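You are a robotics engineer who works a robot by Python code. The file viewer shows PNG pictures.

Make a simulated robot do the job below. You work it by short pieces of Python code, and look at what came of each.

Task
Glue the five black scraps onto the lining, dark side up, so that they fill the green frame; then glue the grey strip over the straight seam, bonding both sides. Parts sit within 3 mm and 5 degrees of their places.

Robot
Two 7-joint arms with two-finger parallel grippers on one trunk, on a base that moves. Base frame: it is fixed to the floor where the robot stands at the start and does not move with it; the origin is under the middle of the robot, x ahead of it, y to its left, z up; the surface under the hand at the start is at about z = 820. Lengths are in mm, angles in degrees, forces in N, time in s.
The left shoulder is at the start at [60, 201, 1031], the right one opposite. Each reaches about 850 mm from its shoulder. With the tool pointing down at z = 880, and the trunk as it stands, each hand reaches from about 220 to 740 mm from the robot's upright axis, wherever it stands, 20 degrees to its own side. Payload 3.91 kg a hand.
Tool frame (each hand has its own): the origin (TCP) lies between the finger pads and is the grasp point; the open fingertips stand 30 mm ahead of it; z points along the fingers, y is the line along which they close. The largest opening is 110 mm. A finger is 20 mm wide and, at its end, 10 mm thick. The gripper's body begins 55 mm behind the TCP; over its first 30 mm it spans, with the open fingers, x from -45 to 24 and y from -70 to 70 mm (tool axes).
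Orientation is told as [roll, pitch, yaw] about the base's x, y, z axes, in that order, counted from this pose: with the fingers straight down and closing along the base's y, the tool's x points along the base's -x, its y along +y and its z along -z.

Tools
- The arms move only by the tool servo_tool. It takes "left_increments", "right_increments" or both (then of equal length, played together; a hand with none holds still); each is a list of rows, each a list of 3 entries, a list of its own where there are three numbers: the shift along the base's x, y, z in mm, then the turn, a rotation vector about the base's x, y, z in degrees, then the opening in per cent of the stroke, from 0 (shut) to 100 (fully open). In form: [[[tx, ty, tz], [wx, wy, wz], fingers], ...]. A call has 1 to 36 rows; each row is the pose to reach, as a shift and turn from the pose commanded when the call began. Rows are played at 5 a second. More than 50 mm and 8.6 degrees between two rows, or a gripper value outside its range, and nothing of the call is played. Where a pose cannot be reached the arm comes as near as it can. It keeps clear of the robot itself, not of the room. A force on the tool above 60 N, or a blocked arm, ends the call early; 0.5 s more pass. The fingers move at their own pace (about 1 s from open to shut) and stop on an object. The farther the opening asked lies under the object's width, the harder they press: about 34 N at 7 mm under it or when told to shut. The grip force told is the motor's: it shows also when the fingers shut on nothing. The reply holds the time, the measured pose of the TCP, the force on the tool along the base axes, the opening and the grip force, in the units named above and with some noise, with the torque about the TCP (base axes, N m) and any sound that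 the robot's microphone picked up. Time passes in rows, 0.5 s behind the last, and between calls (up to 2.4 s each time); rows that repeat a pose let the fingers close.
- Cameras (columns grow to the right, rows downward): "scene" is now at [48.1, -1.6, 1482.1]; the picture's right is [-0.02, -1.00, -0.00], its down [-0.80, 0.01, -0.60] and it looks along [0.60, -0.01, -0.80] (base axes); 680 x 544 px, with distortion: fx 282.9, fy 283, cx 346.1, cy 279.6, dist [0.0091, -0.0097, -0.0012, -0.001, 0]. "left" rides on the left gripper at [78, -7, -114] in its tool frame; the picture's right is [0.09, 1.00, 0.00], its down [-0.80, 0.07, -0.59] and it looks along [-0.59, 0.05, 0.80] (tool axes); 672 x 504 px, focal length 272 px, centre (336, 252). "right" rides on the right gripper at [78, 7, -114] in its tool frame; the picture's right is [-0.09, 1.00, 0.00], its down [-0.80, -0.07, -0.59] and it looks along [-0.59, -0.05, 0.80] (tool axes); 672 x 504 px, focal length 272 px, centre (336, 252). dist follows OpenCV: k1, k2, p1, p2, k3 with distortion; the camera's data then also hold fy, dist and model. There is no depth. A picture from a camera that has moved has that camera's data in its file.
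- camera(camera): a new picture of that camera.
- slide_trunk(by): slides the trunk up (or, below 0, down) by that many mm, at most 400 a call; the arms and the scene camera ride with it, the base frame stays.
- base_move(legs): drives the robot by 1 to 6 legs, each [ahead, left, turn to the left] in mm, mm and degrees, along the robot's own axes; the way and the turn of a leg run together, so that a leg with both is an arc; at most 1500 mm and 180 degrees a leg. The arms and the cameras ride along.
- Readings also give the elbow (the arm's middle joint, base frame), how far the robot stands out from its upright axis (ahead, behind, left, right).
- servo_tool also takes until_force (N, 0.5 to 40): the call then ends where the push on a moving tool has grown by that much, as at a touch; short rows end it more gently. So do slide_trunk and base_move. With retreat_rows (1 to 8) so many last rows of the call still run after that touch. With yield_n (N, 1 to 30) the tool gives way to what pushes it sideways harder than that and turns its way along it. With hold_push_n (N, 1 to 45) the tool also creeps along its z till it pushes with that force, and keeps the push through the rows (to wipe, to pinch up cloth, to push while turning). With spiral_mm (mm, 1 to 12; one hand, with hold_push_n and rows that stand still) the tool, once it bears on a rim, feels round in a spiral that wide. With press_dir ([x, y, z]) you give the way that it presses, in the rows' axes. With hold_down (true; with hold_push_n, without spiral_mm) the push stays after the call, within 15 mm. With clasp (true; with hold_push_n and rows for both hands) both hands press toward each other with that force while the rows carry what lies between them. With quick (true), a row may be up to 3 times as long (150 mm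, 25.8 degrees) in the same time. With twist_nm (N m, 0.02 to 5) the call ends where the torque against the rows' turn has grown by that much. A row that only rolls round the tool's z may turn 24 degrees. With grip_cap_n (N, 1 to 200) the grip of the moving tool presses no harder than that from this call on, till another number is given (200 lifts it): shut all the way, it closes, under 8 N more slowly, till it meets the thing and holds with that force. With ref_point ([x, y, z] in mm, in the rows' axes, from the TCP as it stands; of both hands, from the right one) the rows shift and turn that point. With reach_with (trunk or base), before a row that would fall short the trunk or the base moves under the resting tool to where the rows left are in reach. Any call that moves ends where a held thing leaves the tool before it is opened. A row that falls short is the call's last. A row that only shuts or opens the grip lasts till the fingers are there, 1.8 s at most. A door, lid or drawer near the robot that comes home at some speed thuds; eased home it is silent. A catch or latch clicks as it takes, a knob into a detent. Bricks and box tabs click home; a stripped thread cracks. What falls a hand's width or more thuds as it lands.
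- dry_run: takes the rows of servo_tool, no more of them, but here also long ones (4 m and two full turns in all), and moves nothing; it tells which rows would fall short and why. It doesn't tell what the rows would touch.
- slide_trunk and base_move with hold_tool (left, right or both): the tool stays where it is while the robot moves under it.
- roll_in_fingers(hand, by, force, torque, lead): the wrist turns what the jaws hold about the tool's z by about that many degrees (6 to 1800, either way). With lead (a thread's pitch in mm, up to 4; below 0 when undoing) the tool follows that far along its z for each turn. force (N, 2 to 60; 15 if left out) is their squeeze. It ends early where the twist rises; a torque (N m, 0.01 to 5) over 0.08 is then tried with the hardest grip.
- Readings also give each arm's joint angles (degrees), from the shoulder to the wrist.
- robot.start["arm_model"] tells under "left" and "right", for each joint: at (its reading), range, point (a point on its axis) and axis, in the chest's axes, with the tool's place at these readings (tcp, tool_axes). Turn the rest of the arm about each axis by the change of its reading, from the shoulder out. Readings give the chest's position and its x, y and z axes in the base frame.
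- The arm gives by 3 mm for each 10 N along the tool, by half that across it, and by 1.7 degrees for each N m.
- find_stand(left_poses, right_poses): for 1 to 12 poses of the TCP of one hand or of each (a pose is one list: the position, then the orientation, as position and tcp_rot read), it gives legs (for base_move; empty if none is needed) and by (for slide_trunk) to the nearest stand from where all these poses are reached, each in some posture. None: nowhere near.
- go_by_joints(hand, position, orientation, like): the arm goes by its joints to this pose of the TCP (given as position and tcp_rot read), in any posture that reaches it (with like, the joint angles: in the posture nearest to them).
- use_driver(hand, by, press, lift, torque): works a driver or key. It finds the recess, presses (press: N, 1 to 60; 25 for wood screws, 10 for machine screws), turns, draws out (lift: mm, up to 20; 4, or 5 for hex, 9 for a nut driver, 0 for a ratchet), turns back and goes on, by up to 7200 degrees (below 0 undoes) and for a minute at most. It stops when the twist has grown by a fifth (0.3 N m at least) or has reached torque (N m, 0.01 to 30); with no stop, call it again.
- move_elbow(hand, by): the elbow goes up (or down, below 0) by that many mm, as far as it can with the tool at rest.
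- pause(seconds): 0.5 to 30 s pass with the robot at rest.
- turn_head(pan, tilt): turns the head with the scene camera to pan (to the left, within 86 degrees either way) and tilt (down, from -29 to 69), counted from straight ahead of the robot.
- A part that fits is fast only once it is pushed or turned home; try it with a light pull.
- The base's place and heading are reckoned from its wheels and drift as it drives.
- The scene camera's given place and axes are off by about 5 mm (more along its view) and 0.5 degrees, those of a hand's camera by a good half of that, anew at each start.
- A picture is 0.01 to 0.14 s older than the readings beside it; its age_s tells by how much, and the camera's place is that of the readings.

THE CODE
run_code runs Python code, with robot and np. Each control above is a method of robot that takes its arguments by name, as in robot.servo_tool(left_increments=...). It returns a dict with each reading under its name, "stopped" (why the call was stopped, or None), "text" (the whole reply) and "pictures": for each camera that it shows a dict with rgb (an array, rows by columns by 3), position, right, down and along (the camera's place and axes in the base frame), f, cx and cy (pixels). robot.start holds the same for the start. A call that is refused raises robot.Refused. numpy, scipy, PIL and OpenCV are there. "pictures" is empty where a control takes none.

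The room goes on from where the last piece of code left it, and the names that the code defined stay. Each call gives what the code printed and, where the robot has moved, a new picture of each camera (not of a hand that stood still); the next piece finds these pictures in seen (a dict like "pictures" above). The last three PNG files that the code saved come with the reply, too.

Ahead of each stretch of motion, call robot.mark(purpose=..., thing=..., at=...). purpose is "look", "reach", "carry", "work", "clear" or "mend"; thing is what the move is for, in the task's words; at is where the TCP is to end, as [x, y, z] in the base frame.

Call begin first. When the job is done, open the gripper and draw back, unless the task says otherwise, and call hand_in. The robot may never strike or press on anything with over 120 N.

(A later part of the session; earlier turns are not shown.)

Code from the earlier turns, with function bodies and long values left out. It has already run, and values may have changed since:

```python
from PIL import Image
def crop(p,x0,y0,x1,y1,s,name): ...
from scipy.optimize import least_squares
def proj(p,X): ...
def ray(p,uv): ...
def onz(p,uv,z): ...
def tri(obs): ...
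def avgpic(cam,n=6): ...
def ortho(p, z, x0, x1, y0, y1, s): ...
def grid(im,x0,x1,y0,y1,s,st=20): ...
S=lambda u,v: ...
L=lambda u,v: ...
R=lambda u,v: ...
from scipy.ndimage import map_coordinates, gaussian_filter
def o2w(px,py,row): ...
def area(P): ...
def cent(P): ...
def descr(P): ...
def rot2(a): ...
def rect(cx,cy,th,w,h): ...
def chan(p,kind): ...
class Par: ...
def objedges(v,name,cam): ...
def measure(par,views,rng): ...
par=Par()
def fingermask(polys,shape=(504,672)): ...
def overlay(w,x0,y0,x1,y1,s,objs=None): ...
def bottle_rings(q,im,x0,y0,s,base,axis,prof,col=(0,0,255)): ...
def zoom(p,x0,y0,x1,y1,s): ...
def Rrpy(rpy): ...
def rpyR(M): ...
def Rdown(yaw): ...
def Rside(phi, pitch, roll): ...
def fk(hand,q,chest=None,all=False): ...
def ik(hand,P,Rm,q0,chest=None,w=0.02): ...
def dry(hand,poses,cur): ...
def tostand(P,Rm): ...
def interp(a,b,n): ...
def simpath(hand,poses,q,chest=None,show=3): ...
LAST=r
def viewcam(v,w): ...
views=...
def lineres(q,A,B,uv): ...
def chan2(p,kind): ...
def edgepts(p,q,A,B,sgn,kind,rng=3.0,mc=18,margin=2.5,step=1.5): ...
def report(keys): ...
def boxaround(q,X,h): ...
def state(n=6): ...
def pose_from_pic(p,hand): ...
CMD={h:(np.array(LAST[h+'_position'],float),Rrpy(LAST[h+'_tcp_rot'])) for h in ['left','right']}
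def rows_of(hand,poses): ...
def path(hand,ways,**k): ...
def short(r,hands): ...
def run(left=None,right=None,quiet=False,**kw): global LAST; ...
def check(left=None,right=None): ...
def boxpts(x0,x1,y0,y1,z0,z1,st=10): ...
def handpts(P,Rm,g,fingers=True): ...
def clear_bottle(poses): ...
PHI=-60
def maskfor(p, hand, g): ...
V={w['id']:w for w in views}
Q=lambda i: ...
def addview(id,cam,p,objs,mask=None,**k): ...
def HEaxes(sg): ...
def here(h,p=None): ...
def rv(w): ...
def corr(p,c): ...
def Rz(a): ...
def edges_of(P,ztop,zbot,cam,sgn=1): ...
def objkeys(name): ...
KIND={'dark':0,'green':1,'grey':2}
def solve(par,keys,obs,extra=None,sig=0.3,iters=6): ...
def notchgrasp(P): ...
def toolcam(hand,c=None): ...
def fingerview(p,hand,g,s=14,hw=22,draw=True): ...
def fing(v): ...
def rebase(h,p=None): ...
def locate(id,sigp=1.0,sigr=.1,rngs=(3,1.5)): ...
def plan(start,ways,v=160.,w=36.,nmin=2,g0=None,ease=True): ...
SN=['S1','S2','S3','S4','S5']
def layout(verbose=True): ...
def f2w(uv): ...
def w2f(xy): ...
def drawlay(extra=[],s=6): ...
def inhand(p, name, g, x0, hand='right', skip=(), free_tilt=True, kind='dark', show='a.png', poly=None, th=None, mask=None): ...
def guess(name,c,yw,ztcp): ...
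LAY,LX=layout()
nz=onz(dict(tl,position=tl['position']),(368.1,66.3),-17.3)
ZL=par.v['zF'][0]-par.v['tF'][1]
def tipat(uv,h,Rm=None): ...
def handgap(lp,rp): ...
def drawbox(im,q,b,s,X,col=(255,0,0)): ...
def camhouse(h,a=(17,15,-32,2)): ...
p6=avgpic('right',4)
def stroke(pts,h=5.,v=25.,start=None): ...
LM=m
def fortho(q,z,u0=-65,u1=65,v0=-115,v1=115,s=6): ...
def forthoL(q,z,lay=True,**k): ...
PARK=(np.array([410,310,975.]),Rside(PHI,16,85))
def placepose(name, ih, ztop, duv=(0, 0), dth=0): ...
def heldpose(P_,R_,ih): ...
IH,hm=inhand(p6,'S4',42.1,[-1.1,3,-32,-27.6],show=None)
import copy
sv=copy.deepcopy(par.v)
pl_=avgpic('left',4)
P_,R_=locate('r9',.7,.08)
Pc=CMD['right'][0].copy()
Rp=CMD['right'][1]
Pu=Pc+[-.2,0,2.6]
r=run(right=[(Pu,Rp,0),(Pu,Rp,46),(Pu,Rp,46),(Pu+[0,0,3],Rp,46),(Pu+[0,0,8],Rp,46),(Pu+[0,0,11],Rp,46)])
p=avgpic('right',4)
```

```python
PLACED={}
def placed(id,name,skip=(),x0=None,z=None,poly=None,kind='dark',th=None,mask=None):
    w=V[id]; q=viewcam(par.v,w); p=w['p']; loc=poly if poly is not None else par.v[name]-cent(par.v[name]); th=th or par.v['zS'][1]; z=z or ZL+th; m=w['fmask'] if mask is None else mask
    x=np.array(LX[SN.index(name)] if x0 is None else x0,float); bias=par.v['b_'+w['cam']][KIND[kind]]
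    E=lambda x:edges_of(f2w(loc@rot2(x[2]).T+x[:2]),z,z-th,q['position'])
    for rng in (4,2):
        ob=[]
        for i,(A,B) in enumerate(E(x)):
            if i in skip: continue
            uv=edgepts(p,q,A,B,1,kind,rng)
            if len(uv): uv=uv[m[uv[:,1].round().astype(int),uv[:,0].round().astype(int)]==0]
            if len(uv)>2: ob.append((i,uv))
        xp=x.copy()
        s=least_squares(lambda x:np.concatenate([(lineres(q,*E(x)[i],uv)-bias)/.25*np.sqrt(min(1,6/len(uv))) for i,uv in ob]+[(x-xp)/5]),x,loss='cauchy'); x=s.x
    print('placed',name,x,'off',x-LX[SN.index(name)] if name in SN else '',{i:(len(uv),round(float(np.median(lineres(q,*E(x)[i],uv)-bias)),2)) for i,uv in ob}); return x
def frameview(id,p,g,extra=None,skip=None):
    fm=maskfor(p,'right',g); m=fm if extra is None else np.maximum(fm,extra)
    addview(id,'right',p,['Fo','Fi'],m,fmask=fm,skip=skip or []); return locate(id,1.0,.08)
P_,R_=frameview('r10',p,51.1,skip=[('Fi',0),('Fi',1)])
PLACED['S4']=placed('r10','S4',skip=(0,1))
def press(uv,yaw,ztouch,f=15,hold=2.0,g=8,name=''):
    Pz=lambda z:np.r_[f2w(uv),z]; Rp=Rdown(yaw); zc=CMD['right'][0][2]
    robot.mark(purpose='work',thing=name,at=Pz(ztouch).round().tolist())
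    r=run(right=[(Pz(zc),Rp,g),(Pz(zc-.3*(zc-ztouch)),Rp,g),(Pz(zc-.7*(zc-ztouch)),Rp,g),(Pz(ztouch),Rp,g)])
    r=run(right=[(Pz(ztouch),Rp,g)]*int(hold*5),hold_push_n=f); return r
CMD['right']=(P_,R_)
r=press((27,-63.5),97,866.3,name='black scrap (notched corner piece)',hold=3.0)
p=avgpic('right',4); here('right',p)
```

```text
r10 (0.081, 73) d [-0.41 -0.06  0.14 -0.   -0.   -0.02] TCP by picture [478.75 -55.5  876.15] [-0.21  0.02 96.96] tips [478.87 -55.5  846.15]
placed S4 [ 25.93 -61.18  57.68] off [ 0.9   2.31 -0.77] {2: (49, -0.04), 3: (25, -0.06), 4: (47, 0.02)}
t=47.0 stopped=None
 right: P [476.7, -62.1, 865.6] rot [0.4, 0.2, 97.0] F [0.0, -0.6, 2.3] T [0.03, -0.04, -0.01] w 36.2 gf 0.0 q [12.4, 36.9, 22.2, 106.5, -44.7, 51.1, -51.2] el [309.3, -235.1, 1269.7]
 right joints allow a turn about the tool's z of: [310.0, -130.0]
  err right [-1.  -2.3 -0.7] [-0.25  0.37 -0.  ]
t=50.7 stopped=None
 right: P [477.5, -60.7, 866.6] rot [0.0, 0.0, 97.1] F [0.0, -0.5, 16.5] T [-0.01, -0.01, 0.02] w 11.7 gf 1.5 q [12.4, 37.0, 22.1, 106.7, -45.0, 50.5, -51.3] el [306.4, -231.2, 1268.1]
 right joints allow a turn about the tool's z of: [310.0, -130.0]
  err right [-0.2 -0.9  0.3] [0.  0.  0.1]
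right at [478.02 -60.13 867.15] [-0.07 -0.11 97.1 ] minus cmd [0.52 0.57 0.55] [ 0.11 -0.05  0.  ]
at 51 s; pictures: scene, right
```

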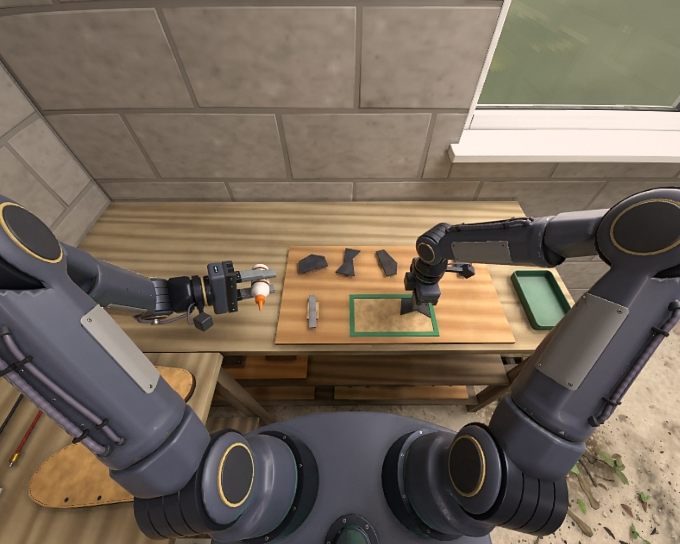

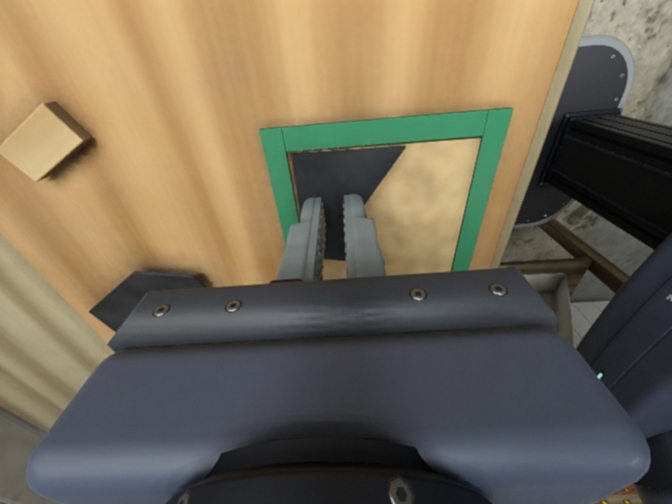

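```python
import inspect
def edgepts(p,q,A,B,sgn,kind,rng=3.0,mc=18,margin=2.5,step=1.5):
    za,zb=(A-q['position'])@q['along'],(B-q['position'])@q['along']
    if max(za,zb)<30: return np.zeros((0,2))
    if za<30: A=A+(B-A)*(30-za)/(zb-za)
    elif zb<30: B=B+(A-B)*(30-zb)/(za-zb)
    a,b=proj(q,A),proj(q,B); Lp=np.linalg.norm(b-a); n=int(Lp/step)
    if n<3: return np.zeros((0,2))
    n=min(n,200)
    t=np.linspace(margin/Lp,1-margin/Lp,n); X=A+t[:,None]*(B-A); uv=proj(q,X)
    e=(B-A)/np.linalg.norm(B-A); out=np.array([e[1],-e[0],0])*sgn
    d=(b-a)/Lp; nn=np.array([d[1],-d[0]])
    if (proj(q,(A+B)/2+out)-proj(q,(A+B)/2))@nn<0: nn=-nn
    s=np.arange(-rng-4,rng+4.01,.25); pts=uv[:,None,:]+s[None,:,None]*nn
    im,im2=chan2(p,kind); H,W=im.shape
    ok=(pts[...,0].min(1)>1)&(pts[...,0].max(1)<W-2)&(pts[...,1].min(1)>1)&(pts[...,1].max(1)<H-2)
    pr=map_coordinates(im,[pts[...,1],pts[...,0]],order=1,mode='nearest'); pr2=map_coordinates(im2,[pts[...,1],pts[...,0]],order=1,mode='nearest')
    g=gaussian_filter(pr,(0,2.5),order=(0,1),mode='nearest'); g2=gaussian_filter(pr2,(0,2.0),order=(0,1),mode='nearest'); res=[]
    for i in range(n):
        if not ok[i]: continue
        j=12+np.argmax(g[i,12:-16])
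        if j<=12 or j>=len(s)-17: continue
        if pr[i,j+8]-pr[i,j-8]<mc: continue
        k=np.argmax(g2[i,j-5:j+9])
        if not 0<k<13: continue
        j=j-5+k; gg=g2[i]
        den=gg[j-1]-2*gg[j]+gg[j+1]; dj=.5*(gg[j-1]-gg[j+1])/den if den<0 else 0
        res.append(uv[i]+(s[j]+.25*dj)*nn)
    return np.array(res).reshape(-1,2)
def locate(id,sigp=1.5,sigr=.1,rngs=(8,4,2,1.5)):
    w=V[id]; par.pri['d_'+id]=(np.zeros(6),np.array([sigp]*3+[sigr]*3))
    for rng in rngs:
        o=measure(par,[w],rng); s=solve(par,['d_'+id],o,sig=max(.3,rng/4) if rng>2 else .3,iters=10)
    q=viewcam(par.v,w); tc=toolcam(w['cam']); Mq=np.stack([q['right'],q['down'],q['along']],1); Mt=np.stack([tc['right'],tc['down'],tc['along']],1)
    Rm=Mq@Mt.T; P=q['position']-Rm@tc['position']
    print(id,s,'d',par.v['d_'+id],'sd',par.sd['d_'+id][:3],'TCP by picture',P,rpyR(Rm))
    print('   ',{n+'.'+str(i):(len(uv),round(float(np.median(lineres(q,*objedges(par.v,n,q['position'])[0][i],uv))),2)) for w_,n,i,uv in o}); return P,Rm
def frameview(id,p,g,extra=None,skip=None,objs=['Fo','Fi']):
    fm=maskfor(p,'right',g); m=fm if extra is None else np.maximum(fm,extra)
    addview(id,'right',p,list(objs),m,fmask=fm,skip=skip or []); return locate(id)
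locate('r10'); PLACED['S4']=placed('r10','S4',skip=(0,1))
P_,R_=frameview('r11',p,11.7,skip=[('Fi',0),('Fi',1)]); placed('r11','S4',skip=(1,))
locate('r9')
Image.fromarray(forthoL(Q('r10'),ZL+3,u0=-65,u1=65,v0=-118,v1=0,s=9)).save('a.png')
```

```text
r10 (0.067, 360) d [-0.6  -1.9  -1.25  0.02 -0.01 -0.01] sd [0.32 0.28 0.17] TCP by picture [479.02 -57.85 876.13] [-0.21  0.05 96.95]
    {'Fo.0': (162, -0.25), 'Fo.1': (45, -0.28), 'Fo.3': (90, -0.19), 'Fi.3': (63, 0.18)}
placed S4 [ 25.92 -63.58  57.66] off [ 0.89 -0.09 -0.8 ] {2: (49, -0.04), 3: (25, -0.06), 4: (47, 0.03)}
r11 (0.148, 351) d [-1.18 -2.17 -0.03  0.03  0.01 -0.03] sd [0.31 0.27 0.18] TCP by picture [479.24 -61.91 865.84] [-0.07 -0.07 97.14]
    {'Fo.0': (168, -0.28), 'Fo.1': (36, -0.29), 'Fo.3': (80, -0.51), 'Fi.3': (67, 0.77)}
placed S4 [ 25.15 -63.26  57.69] off [ 0.12  0.23 -0.77] {0: (74, -0.08), 2: (8, -0.41), 4: (44, -0.03)}
r9 (0.125, 414) d [-1.95 -0.36 -0.65 -0.03 -0.02 -0.03] sd [0.3  0.25 0.14] TCP by picture [478.99 -58.46 864.87] [-0.17  0.12 96.92]
    {'Fo.0': (172, -0.1), 'Fo.1': (29, -0.25), 'Fo.3': (84, -0.22), 'Fi.0': (49, 0.09), 'Fi.1': (9, 0.13), 'Fi.3': (71, 0.15)}
at 51 s; pictures: a.png
```

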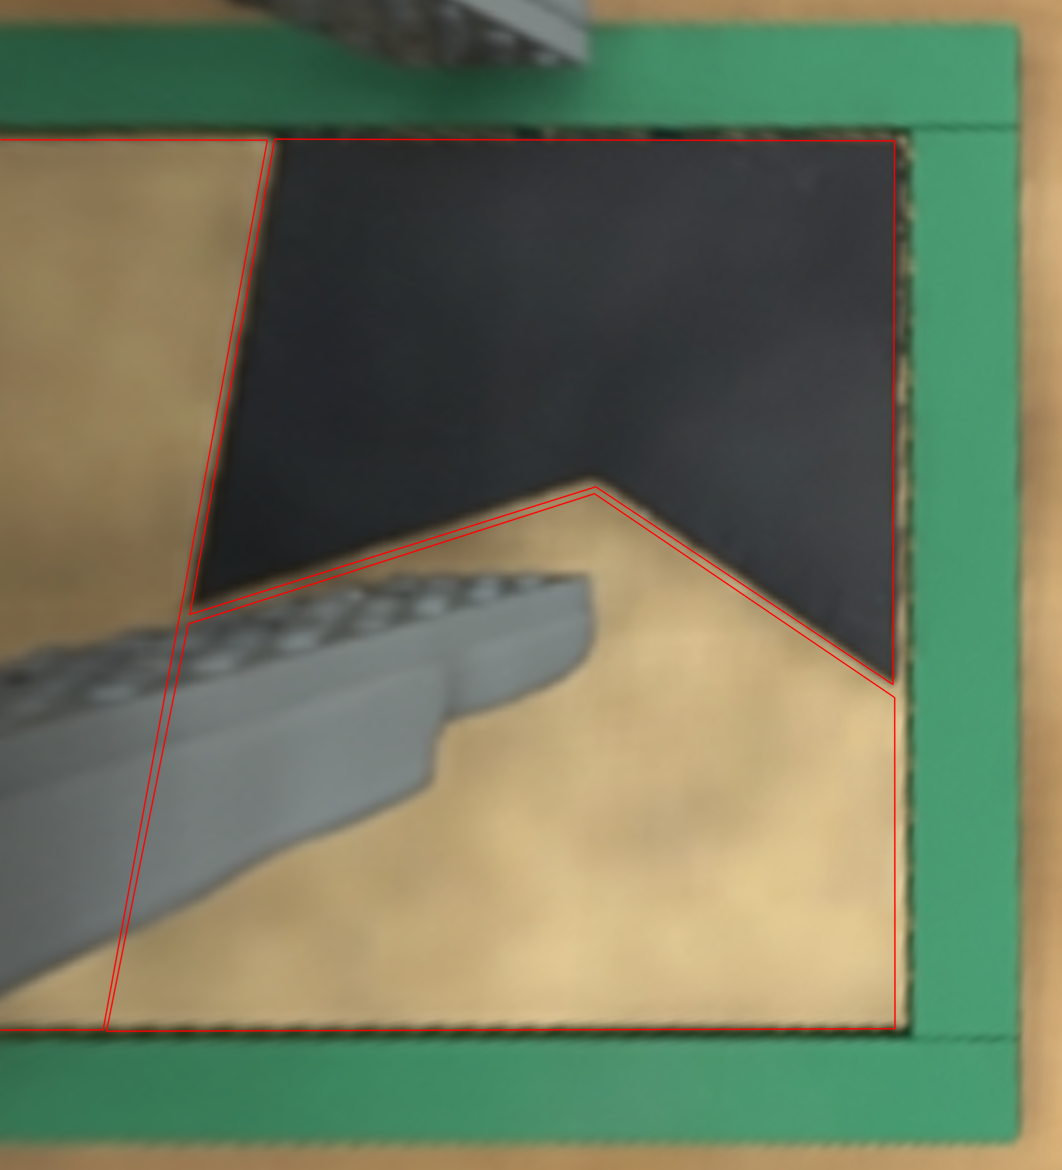

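```python
def apexgrasp(P,ie,ia,shift=3):
    a,b=P[ie],P[(ie+1)%len(P)]; e=(b-a)/np.linalg.norm(b-a); n=np.array([-e[1],e[0]]); s=(P[ia]-a)@e; wd=(P[ia]-a)@n
    s+=np.clip((cent(P)-a)@e-s,-shift,shift)
    return a+e*s+n*wd/2,np.degrees(np.arctan2(e[1],e[0]))%180,wd
c,yw,wd=apexgrasp(par.v['S1'],0,3); print(c,yw,wd)
CMD['right']=(P_,R_); P0_=P_.copy()
pr_=path('right',[(P0_+[0,0,22],Rdown(97),8,90),([545,10,915],Rdown(103),70),([588,170,905],Rdown(113)),([c[0],c[1],887],Rdown(yw),None,130)],v=190)
check(right=pr_); print(handgap([PARK],pr_))
robot.mark(purpose='reach',thing='black scrap (pointed corner piece)',at=[*c.round().tolist(),867])
r=run(right=pr_)
```

```text
[594.46 237.4 ] 116.62229042090704 59.55445939326324
right 13 rows; max step 45.7 2.2
every row is in reach
80.9099882471378
t=53.8 stopped=None
 right: P [590.5, 239.8, 882.4] rot [0.2, 0.4, 116.7] F [-0.2, -0.6, 0.7] T [0.01, -0.03, -0.01] w 77.1 gf 0.0 q [-22.2, 78.7, 25.0, 36.7, -42.8, 81.2, -67.3] el [389.1, 6.8, 1137.6]
 right joints allow a turn about the tool's z of: [250.0, -110.0]
  err right [-4.   2.4 -4.6] [-0.45 -0.    0.08]
at 54 s; pictures: scene, right
```

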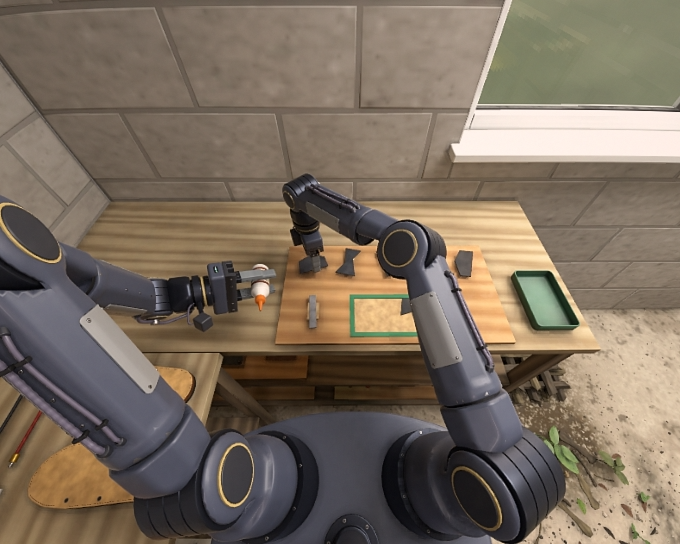

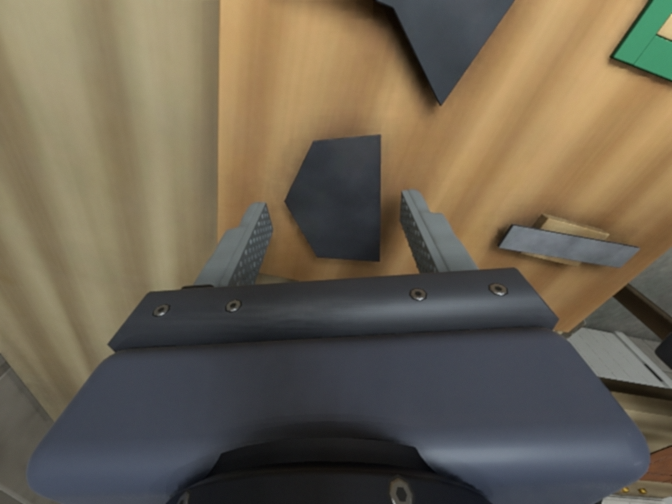

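```python
p=avgpic('right',4); here('right',p)
P_,R_=frameview('r12',p,77.1,objs=['S1','S2','T','Fo'])
def refit(keys=None,rngs=(1.5,)):
    use=[w for w in views if w['id'] not in('l4',)]
    for w in use:
        if w['cam']!='scene': par.pri['d_'+w['id']]=(np.zeros(6),np.array([.9]*3+[.1]*3))
    keys=[k for k in par.v if k!='d_l4']
    for rng in rngs:
        obs=measure(par,use,rng); print(solve(par,keys,obs,fing))
    return keys
keys=refit(); report(keys); ZL=par.v['zF'][0]-par.v['tF'][1]; LAY,LX=layout(); P_,R_=locate('r12')
c,yw,wd=apexgrasp(par.v['S1'],0,3); print(c,yw,wd)
Image.fromarray(overlay(V['r12'],240,0,672,290,3.3)).save('a.png')
```

```text
right at [590.19 240.87 880.1 ] [  0.16   0.35 116.71] minus cmd [-4.27  3.47 -6.9 ] [-0.39 -0.01  0.09]
r12 (0.172, 629) d [-1.46 -3.   -2.63 -0.13  0.    0.08] sd [0.15 0.19 0.15] TCP by picture [592.9  237.94 880.62] [  0.2    0.22 116.65]
    {'S1.0': (84, 0.35), 'S1.1': (44, -0.03), 'S1.2': (43, -0.12), 'S1.3': (43, 0.16), 'S1.4': (42, -0.15), 'S2.0': (89, -0.13), 'S2.5': (22, 0.27), 'T.0': (85, 0.11), 'T.1': (17, 0.11), 'T.2': (81, -0.1), 'T.3': (19, 0.01), 'Fo.1': (21, -0.52), 'Fo.2': (39, -0.21)}
(0.107, 13486)
c_scene [-8.2  -4.7  -2.09 -0.08 -0.15 -0.12] [1.27 1.43 1.14 0.11 0.1  0.07]
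c_left [-3.36  0.84 -2.53  0.07  0.25  0.16] [0.56 0.57 0.74 0.06 0.06 0.07]
c_right [ 1.59  1.42  0.19 -0.22 -0.12  0.14] [0.2  0.19 0.46 0.05 0.06 0.05]
S1 area 4196 c [586.7 241.2] len [87.5 37.  40.5 47.4 46.2] ang [ 78.8  90.1 124.2 127.9 118.9] dir [ -63.4   26.5   82.3  134.3 -164.6]
S2 area 3625 c [602.9 133.5] len [58.8 65.5 41.  48.1 55.8 47.9] ang [ 67.6  71.4 223.6  64.6  79.  213.8] dir [ -97.5   11.1  -32.5   82.9 -176.1  150.1]
S3 area 3723 c [614.   18.7] len [30.1 40.7 64.9 27.3 98.7] ang [ 90.  114.7 137.6 107.7  90.1] dir [ -68.5   -3.2   39.2  111.6 -158.5]
S4 area 3463 c [631.9 -96.9] len [60.5 69.  53.8 47.3 39.7] ang [ 56.6  90.  100.   62.4 231. ] dir [ -58.6   31.4  111.5 -130.9  178. ]
S5 area 4383 c [ 638.8 -208.8] len [ 31.5 100.7  41.1  47.5  57. ] ang [101.1 100.5  79.7 114.4 144.3] dir [ -91.2  -11.7   88.6  154.2 -170.1]
F [442.68   0.63   6.51 100.94 201.04  12.59] [0.3  0.28 0.06 0.16 0.27 0.07]
zF [832.61] [0.46]
tF [2.3  1.49] [0.15 0.12]
zS [840.18   2.93] [0.47 0.12]
T [425.97 210.47  10.58  98.27  18.26] [0.38 0.4  0.12 0.35 0.34]
zT [840.69   2.13] [0.48 0.24]
odo [-0.52  1.36 -0.08] [0.65 0.81 0.06]
b_scene [0.22 0.   0.12] [0.03 0.04 0.08]
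b_left [ 0.15 -0.14  0.  ] [0.04 0.04 0.13]
b_right [-0.05 -0.28  0.03] [0.04 0.05 0.14]
fw [9.53 0.54 0.3 ] [0.12 0.26 0.3 ]
gaps [0.81 0.98] res [ 0.3 -0.2 -0.3  0.1  0.2 -0.3 -0.1  0.2  0.6 -0.7 -0.1  0.1 -0.3  0.3  0.3 -0.2 -0.2  0.1 -0.1 -0.   0.2 -0.   0.  -0.1 -0.1 -0.  -0.  -0.1 -0.  -0.1  0.1
 -0.3  0.1  0.1  0.1  0.2 -0.   0. ]
[[-24.33 -57.56 -26.44]
 [  3.15  42.83 187.07]
 [ -1.58  80.27 -21.46]
 [ 25.08 -63.58  58.42]
 [  2.17   1.39   1.32]]
r12 (0.119, 628) d [-0.8  -1.49 -1.57 -0.03 -0.    0.06] sd [0.14 0.18 0.14] TCP by picture [591.7  239.25 880.52] [  0.19   0.32 116.66]
    {'S1.0': (84, 0.13), 'S1.1': (44, -0.06), 'S1.2': (43, -0.08), 'S1.3': (43, 0.08), 'S1.4': (42, -0.1), 'S2.0': (89, -0.05), 'S2.5': (21, 0.03), 'T.0': (85, 0.06), 'T.1': (17, 0.03), 'T.2': (81, -0.06), 'T.3': (19, 0.05), 'Fo.1': (21, -0.38), 'Fo.2': (39, -0.21)}
[593.36 238.33] 116.58470239103187 59.80141549829208
at 54 s; pictures: a.png
```

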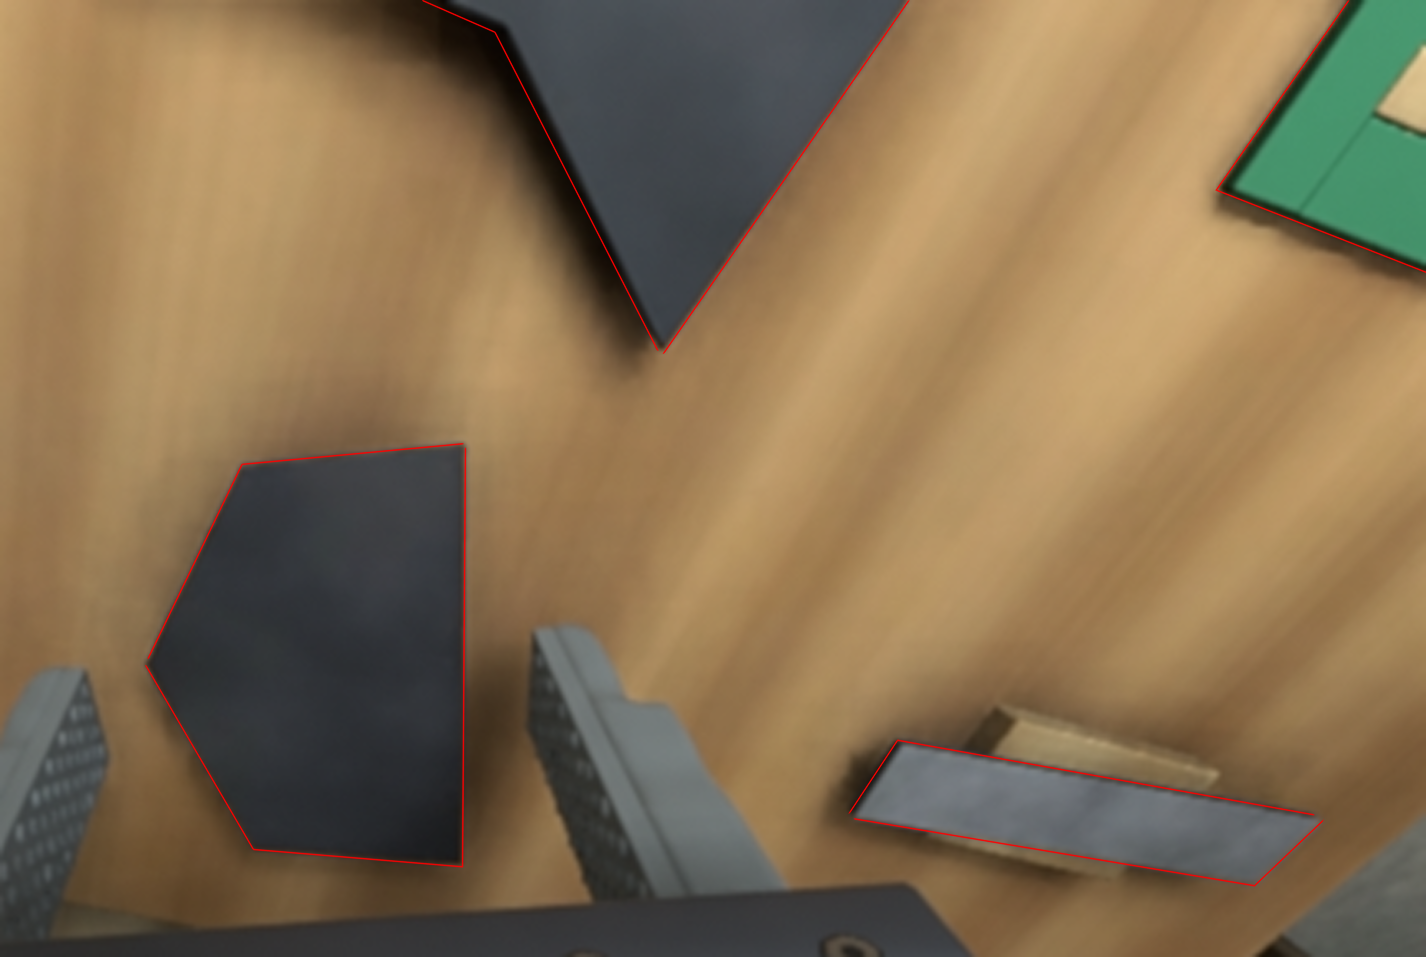

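```python
a,_=locate('r9'); b,_=locate('r11'); print('contact offsets',a[2]-par.v['zF'][0],b[2]-ZL-par.v['zS'][1])
IH4,_=inhand(p6,'S4',42.1,[-1.1,3,-32,-27.6],show=None)
CMD['right']=(P_,R_)
ZG=par.v['zS'][0]-IH4[3]+0.6; print(ZG)
Pg=np.array([c[0],c[1],ZG]); Rq=Rdown(yw)
r=run(right=path('right',[(Pg,Rq)],v=35)+[(Pg,Rq,70),(Pg,Rq,0),(Pg,Rq,0)],grip_cap_n=10)
p=avgpic('right',4); here('right',p)
IH,hm=inhand(p,'S1',r['right_grip_width'],guess('S1',c,yw,ZG))
```

```text
r9 (0.077, 414) d [-1.02  0.26 -0.08 -0.02 -0.01 -0.02] sd [0.3  0.25 0.14] TCP by picture [478.   -57.66 864.77] [-0.15  0.12 96.92]
    {'Fo.0': (172, -0.16), 'Fo.1': (29, -0.27), 'Fo.3': (84, -0.24), 'Fi.0': (49, 0.16), 'Fi.1': (9, 0.21), 'Fi.3': (71, 0.19)}
r11 (0.154, 352) d [-0.25 -1.59  0.47  0.03  0.02 -0.03] sd [0.31 0.27 0.18] TCP by picture [478.26 -61.17 865.79] [-0.06 -0.08 97.14]
    {'Fo.0': (169, -0.26), 'Fo.1': (36, -0.27), 'Fo.3': (80, -0.49), 'Fi.3': (67, 0.83)}
contact offsets 32.15845535440076 31.73529097835707
in hand S4 [ -1.54   3.08 -32.05 -26.93   0.66  -0.16] sd [0.11 0.08 0.14 0.23 0.53 0.2 ] {0: (78, 0.02), 1: (37, -0.03), 2: (45, 0.01), 3: (5, -1.03), 4: (36, -0.03)}
867.7064775632812
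t=56.8 stopped=None
 right: P [592.1, 238.6, 867.2] rot [0.2, 0.0, 116.6] F [-0.4, -1.0, -0.1] T [-0.02, 0.01, 0.03] w 59.3 gf 8.3 q [-21.5, 79.7, 24.8, 36.9, -42.7, 79.9, -67.5] el [388.9, 2.8, 1131.4]
 right joints allow a turn about the tool's z of: [250.0, -110.0]
  err right [-1.3  0.3 -0.5] [-0.09  0.18  0.02]
right at [593.41 238.07 867.88] [  0.25  -0.08 116.51] minus cmd [ 0.04 -0.26  0.18] [-0.04  0.26 -0.08]
in hand S1 [   6.61    4.53 -116.73  -26.95   -1.21    0.34] sd [0.1  0.06 0.11 0.24 0.53 0.27] {0: (47, -0.02), 1: (44, 0.01), 2: (41, -0.0), 3: (34, -0.04), 4: (22, 0.04)}
at 57 s; pictures: scene, right, a.png
```

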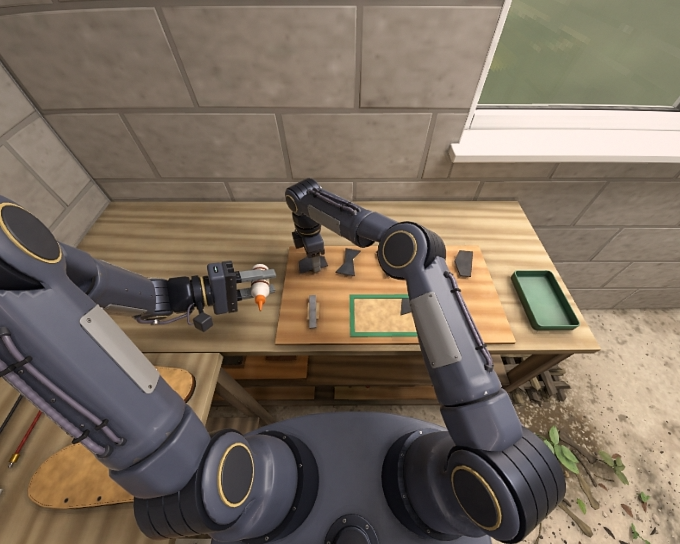

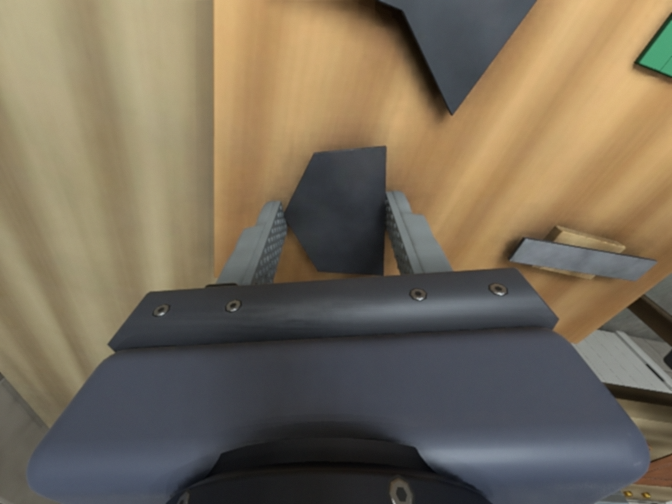

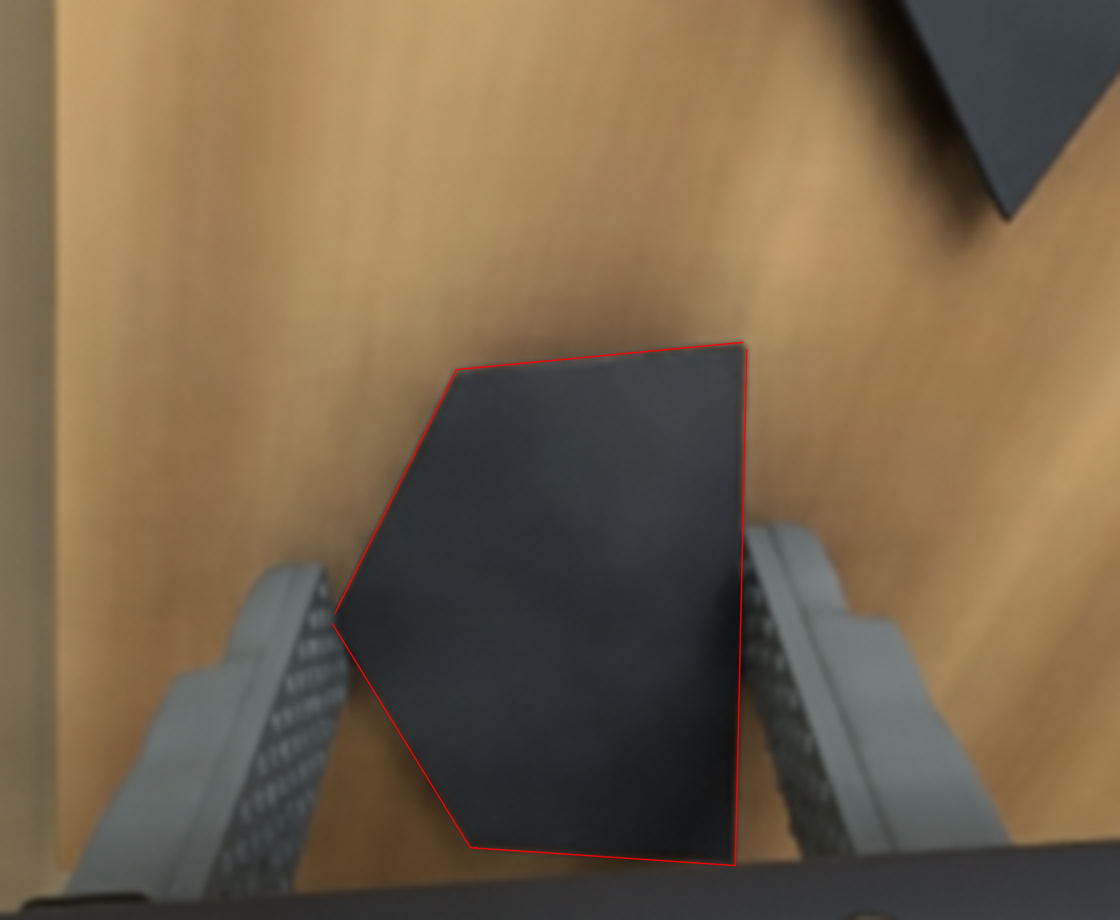

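```python
CMD['right']=(Pg,Rq)
loop1=[(-38,-27),(-38,-87),(-17,-87),(-3,-65),(-13,-33),(-27,-30)]
WAIT=(np.array([640,-40,915.]),Rdown(100))
pr_=path('right',[(Pg+[0,0,22],Rq,None,80),([620,140,912],Rdown(110)),WAIT],v=170)
pl=path('left',[tipat((-25,60),70,Rside(PHI,21,135)),tipat((-36,-15),22),(*tipat(loop1[0],6),None,70)],v=200,w=40)
st=stroke(loop1,h=6,v=35)
print(handgap(pl+st,[WAIT]),min(handpts(P_,R_,34)[:,2].min() for P_,R_,g in pl+st))
Pp,Rp=placepose('S1',IH,ZL+3); print(Pp,rpyR(Rp))
robot.mark(purpose='carry',thing='black scrap (pointed corner piece)',at=Pp.round().tolist())
r=run(right=pr_)
p13=avgpic('right',4); IH,hm=inhand(p13,'S1',r['right_grip_width'],IH[:4])
check(left=pl+st[:36-len(pl)])
```

```text
40.13908498653917 849.1514235891825
[430.32 -65.34 861.07] [ 0.    0.   96.81]
t=59.7 stopped=None
 right: P [641.1, -41.1, 914.6] rot [0.2, -0.1, 99.8] F [-0.2, 0.4, -0.8] T [-0.02, -0.01, -0.01] w 59.3 gf 7.9 q [7.3, 54.5, 25.1, 61.7, -41.6, 74.9, -70.1] el [378.6, -189.2, 1204.2]
 right joints allow a turn about the tool's z of: [280.0, -110.0]
  err right [ 1.1 -1.1 -0.4] [ 0.06  0.21 -0.2 ]
in hand S1 [   6.84    4.53 -116.72  -27.42   -0.69    0.27] sd [0.1  0.06 0.12 0.24 0.5  0.25] {0: (30, -0.01), 1: (47, -0.02), 2: (41, 0.03), 3: (21, -0.03), 4: (16, 0.01)}
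left 35 rows; max step 45.4 7.9
every row is in reach
at 60 s; pictures: scene, right, a.png
```

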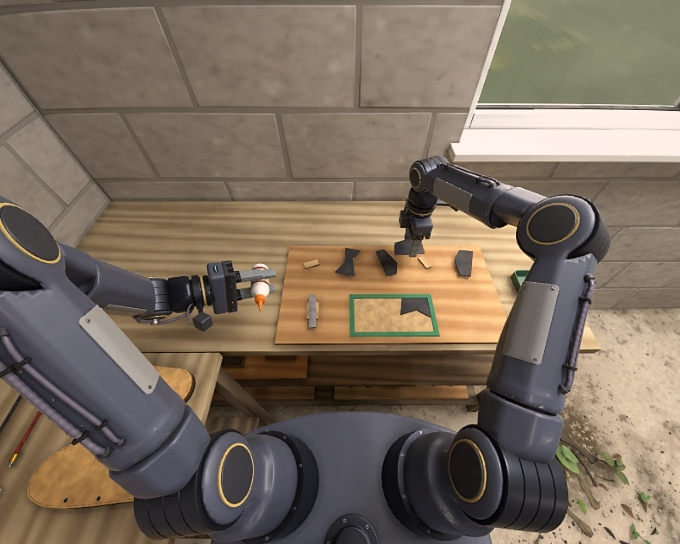

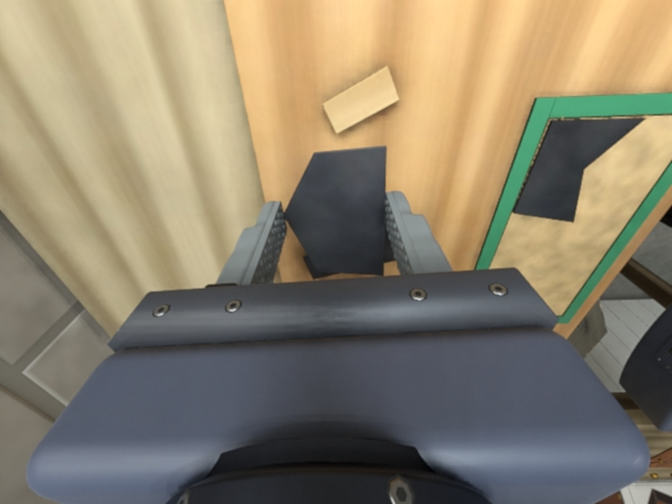

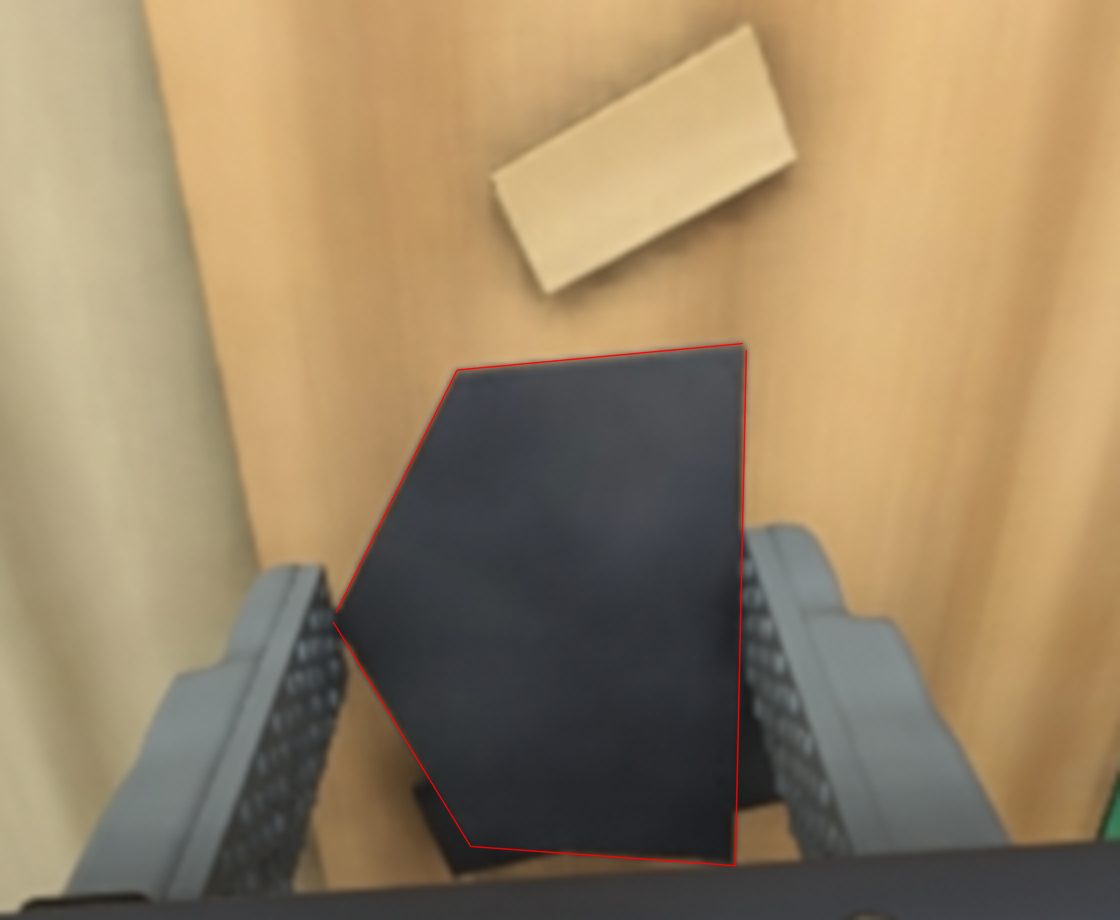

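```python
robot.mark(purpose='carry',thing='glue bottle',at=pl[-1][0].round().tolist())
r=run(left=pl,grip_cap_n=6)
def leftview(id,skip=[],objs=['Fi','Fo']):
    p=avgpic('left',3); addview(id,'left',p,list(objs),LM,fmask=LM,skip=skip); P_,R_=locate(id,1.2,.12,(6,3,1.5)); views.remove(V[id])
    t=P_+R_@nz; tc=CMD['left'][0]+CMD['left'][1]@nz; print('tip',w2f(t[:2]),t[2]-ZL,'asked',w2f(tc[:2]),tc[2]-ZL); return p,P_,R_
p,P_,R_=leftview('l5',skip=[('Fi',1),('Fo',1)])
Image.fromarray(overlay(V['l5'],200,0,672,160,3)).save('a.png')
```

```text
t=63.4 stopped=None
 left: P [448.6, -56.5, 897.6] rot [-35.8, -61.2, -20.5] F [-0.6, 0.0, -0.8] T [0.05, 0.02, -0.01] w 37.3 gf 7.8 q [-42.6, 57.3, -13.4, 114.2, 141.7, 47.1, -153.1] el [268.3, 181.7, 1269.0]
 left joints allow a turn about the tool's z of: [70.0, -360.0]
  err left [-2.  -0.   1.6] [ 0.08 -0.14 -0.02]
l5 (0.207, 352) d [ 1.92 -0.28 -2.97  0.2   0.01  0.07] sd [0.41 0.43 0.72] TCP by picture [448.61 -53.19 893.5 ] [-35.66 -61.04 -20.75]
    {'Fi.0': (41, 0.28), 'Fi.3': (147, 0.43), 'Fo.0': (63, -0.13), 'Fo.3': (101, -0.26)}
tip [-39.51 -23.2 ] 3.5387011633931706 asked [-38. -27.] 5.999999999999886
at 63 s; pictures: scene, left, a.png
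```

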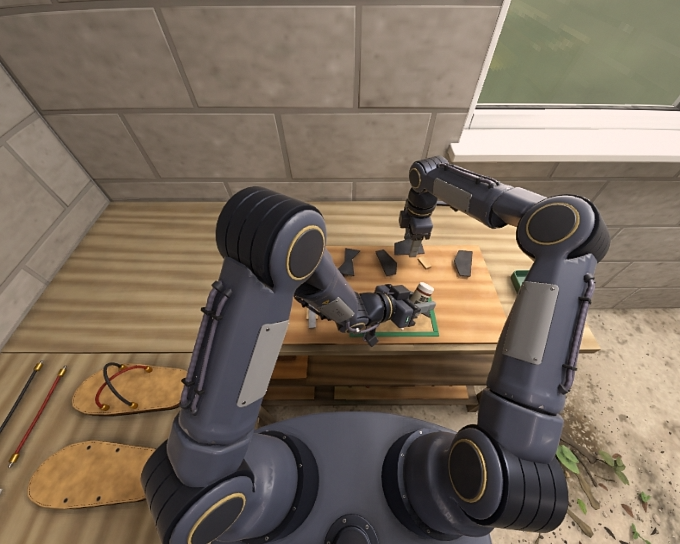

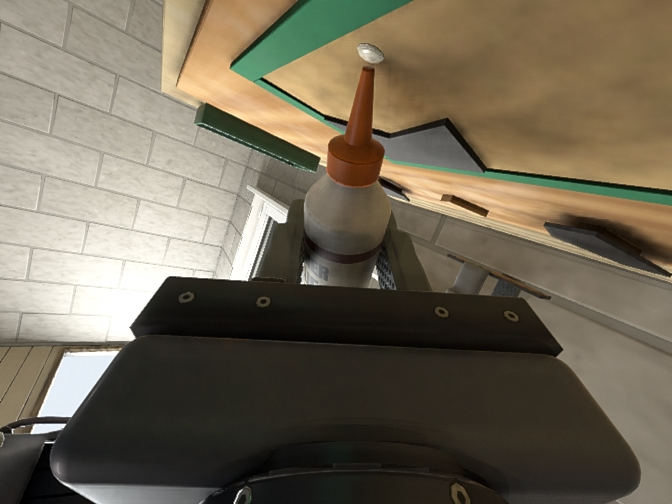

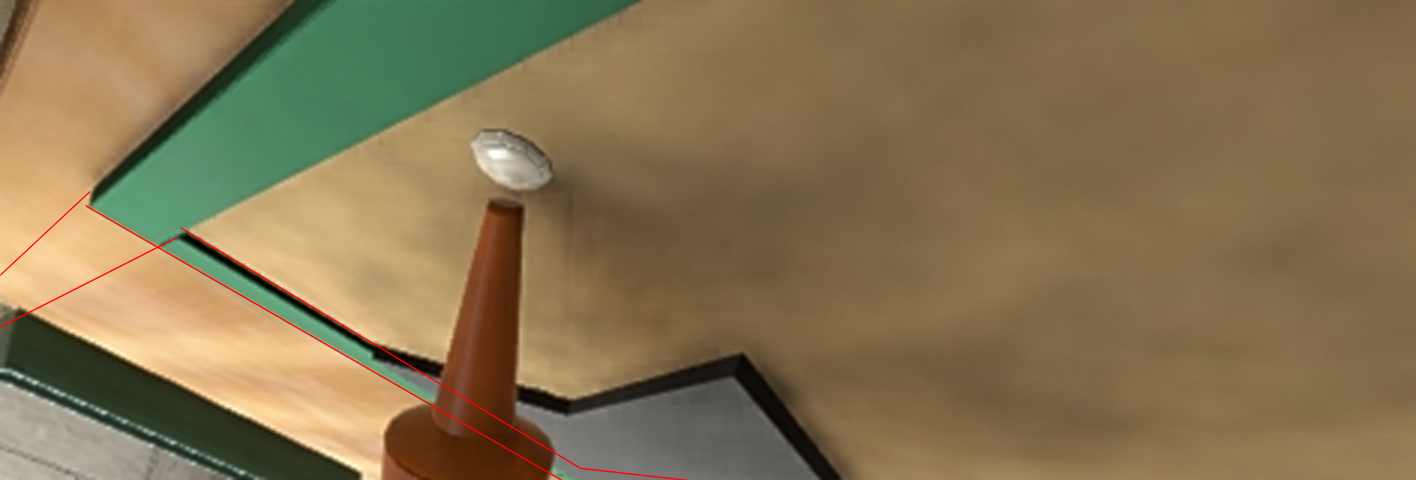

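```python
CMD['left']=(P_,R_)
st=stroke([(-39,-24),(-38,-32),(-38,-87),(-17,-87),(-3,-65),(-13,-33),(-27,-30)],h=4.2,v=35)
robot.mark(purpose='work',thing='glue on the lining',at=st[-1][0].round().tolist())
r=run(left=st,grip_cap_n=14)
pg=robot.camera(camera='left')['pictures']['left']
NEAR=(np.array([440,215,965.]),Rside(PHI,17,100))
pl=path('left',[(*tipat((-27,-29),22),None,80),tipat((-20,50),70,Rside(PHI,21,135)),NEAR],v=200,w=40)
print(handgap([NEAR],[(np.array([443,2,866.]),Rdown(97))]))
robot.mark(purpose='clear',thing='glue bottle',at=NEAR[0].tolist())
r=run(left=pl,grip_cap_n=6)
ps=avgpic('scene',4); Image.fromarray(forthoL(corr(ps,par.v['c_scene']),ZL+1)).save('a.png')
pr14=avgpic('right',3); frameview('r14',pr14,59.3,hm,skip=[('Fi',0),('Fi',1)]); Image.fromarray(forthoL(Q('r14'),ZL+1)).save('b.png')
```

```text
t=68.7 stopped=None
 left: P [462.7, -61.4, 896.2] rot [-36.9, -61.3, -19.5] F [0.0, -0.7, -0.4] T [-0.01, 0.01, -0.01] w 36.7 gf 12.5 q [-44.4, 58.7, -16.2, 111.3, 139.8, 47.5, -148.5] el [265.9, 172.1, 1266.2]
 left joints allow a turn about the tool's z of: [70.0, -360.0]
  err left [ 0.8 -3.2  2. ] [-0.45 -0.05  0.01]
128.0015643591228
t=71.3 stopped=None
 left: P [440.8, 213.5, 966.6] rot [-73.1, -9.5, 27.4] F [-0.8, 0.0, -0.8] T [0.02, 0.02, -0.05] w 37.6 gf 7.5 q [-3.7, 30.4, -19.6, 122.4, 87.9, 62.0, -74.8] el [204.5, 384.6, 1308.8]
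 left joints allow a turn about the tool's z of: [90.0, -240.0]
  err left [ 0.8 -1.5  1.6] [-0.33 -0.1   0.29]
r14 (0.184, 423) d [ 0.41 -0.99  0.43  0.   -0.01 -0.02] sd [0.32 0.54 0.6 ] TCP by picture [641.32 -41.55 914.45] [ 0.04 -0.21 99.89]
    {'Fo.0': (91, -0.28), 'Fo.1': (101, -0.21), 'Fo.3': (116, -0.39), 'Fi.3': (115, 0.56)}
at 71 s; pictures: scene, left, a.png, b.png
```

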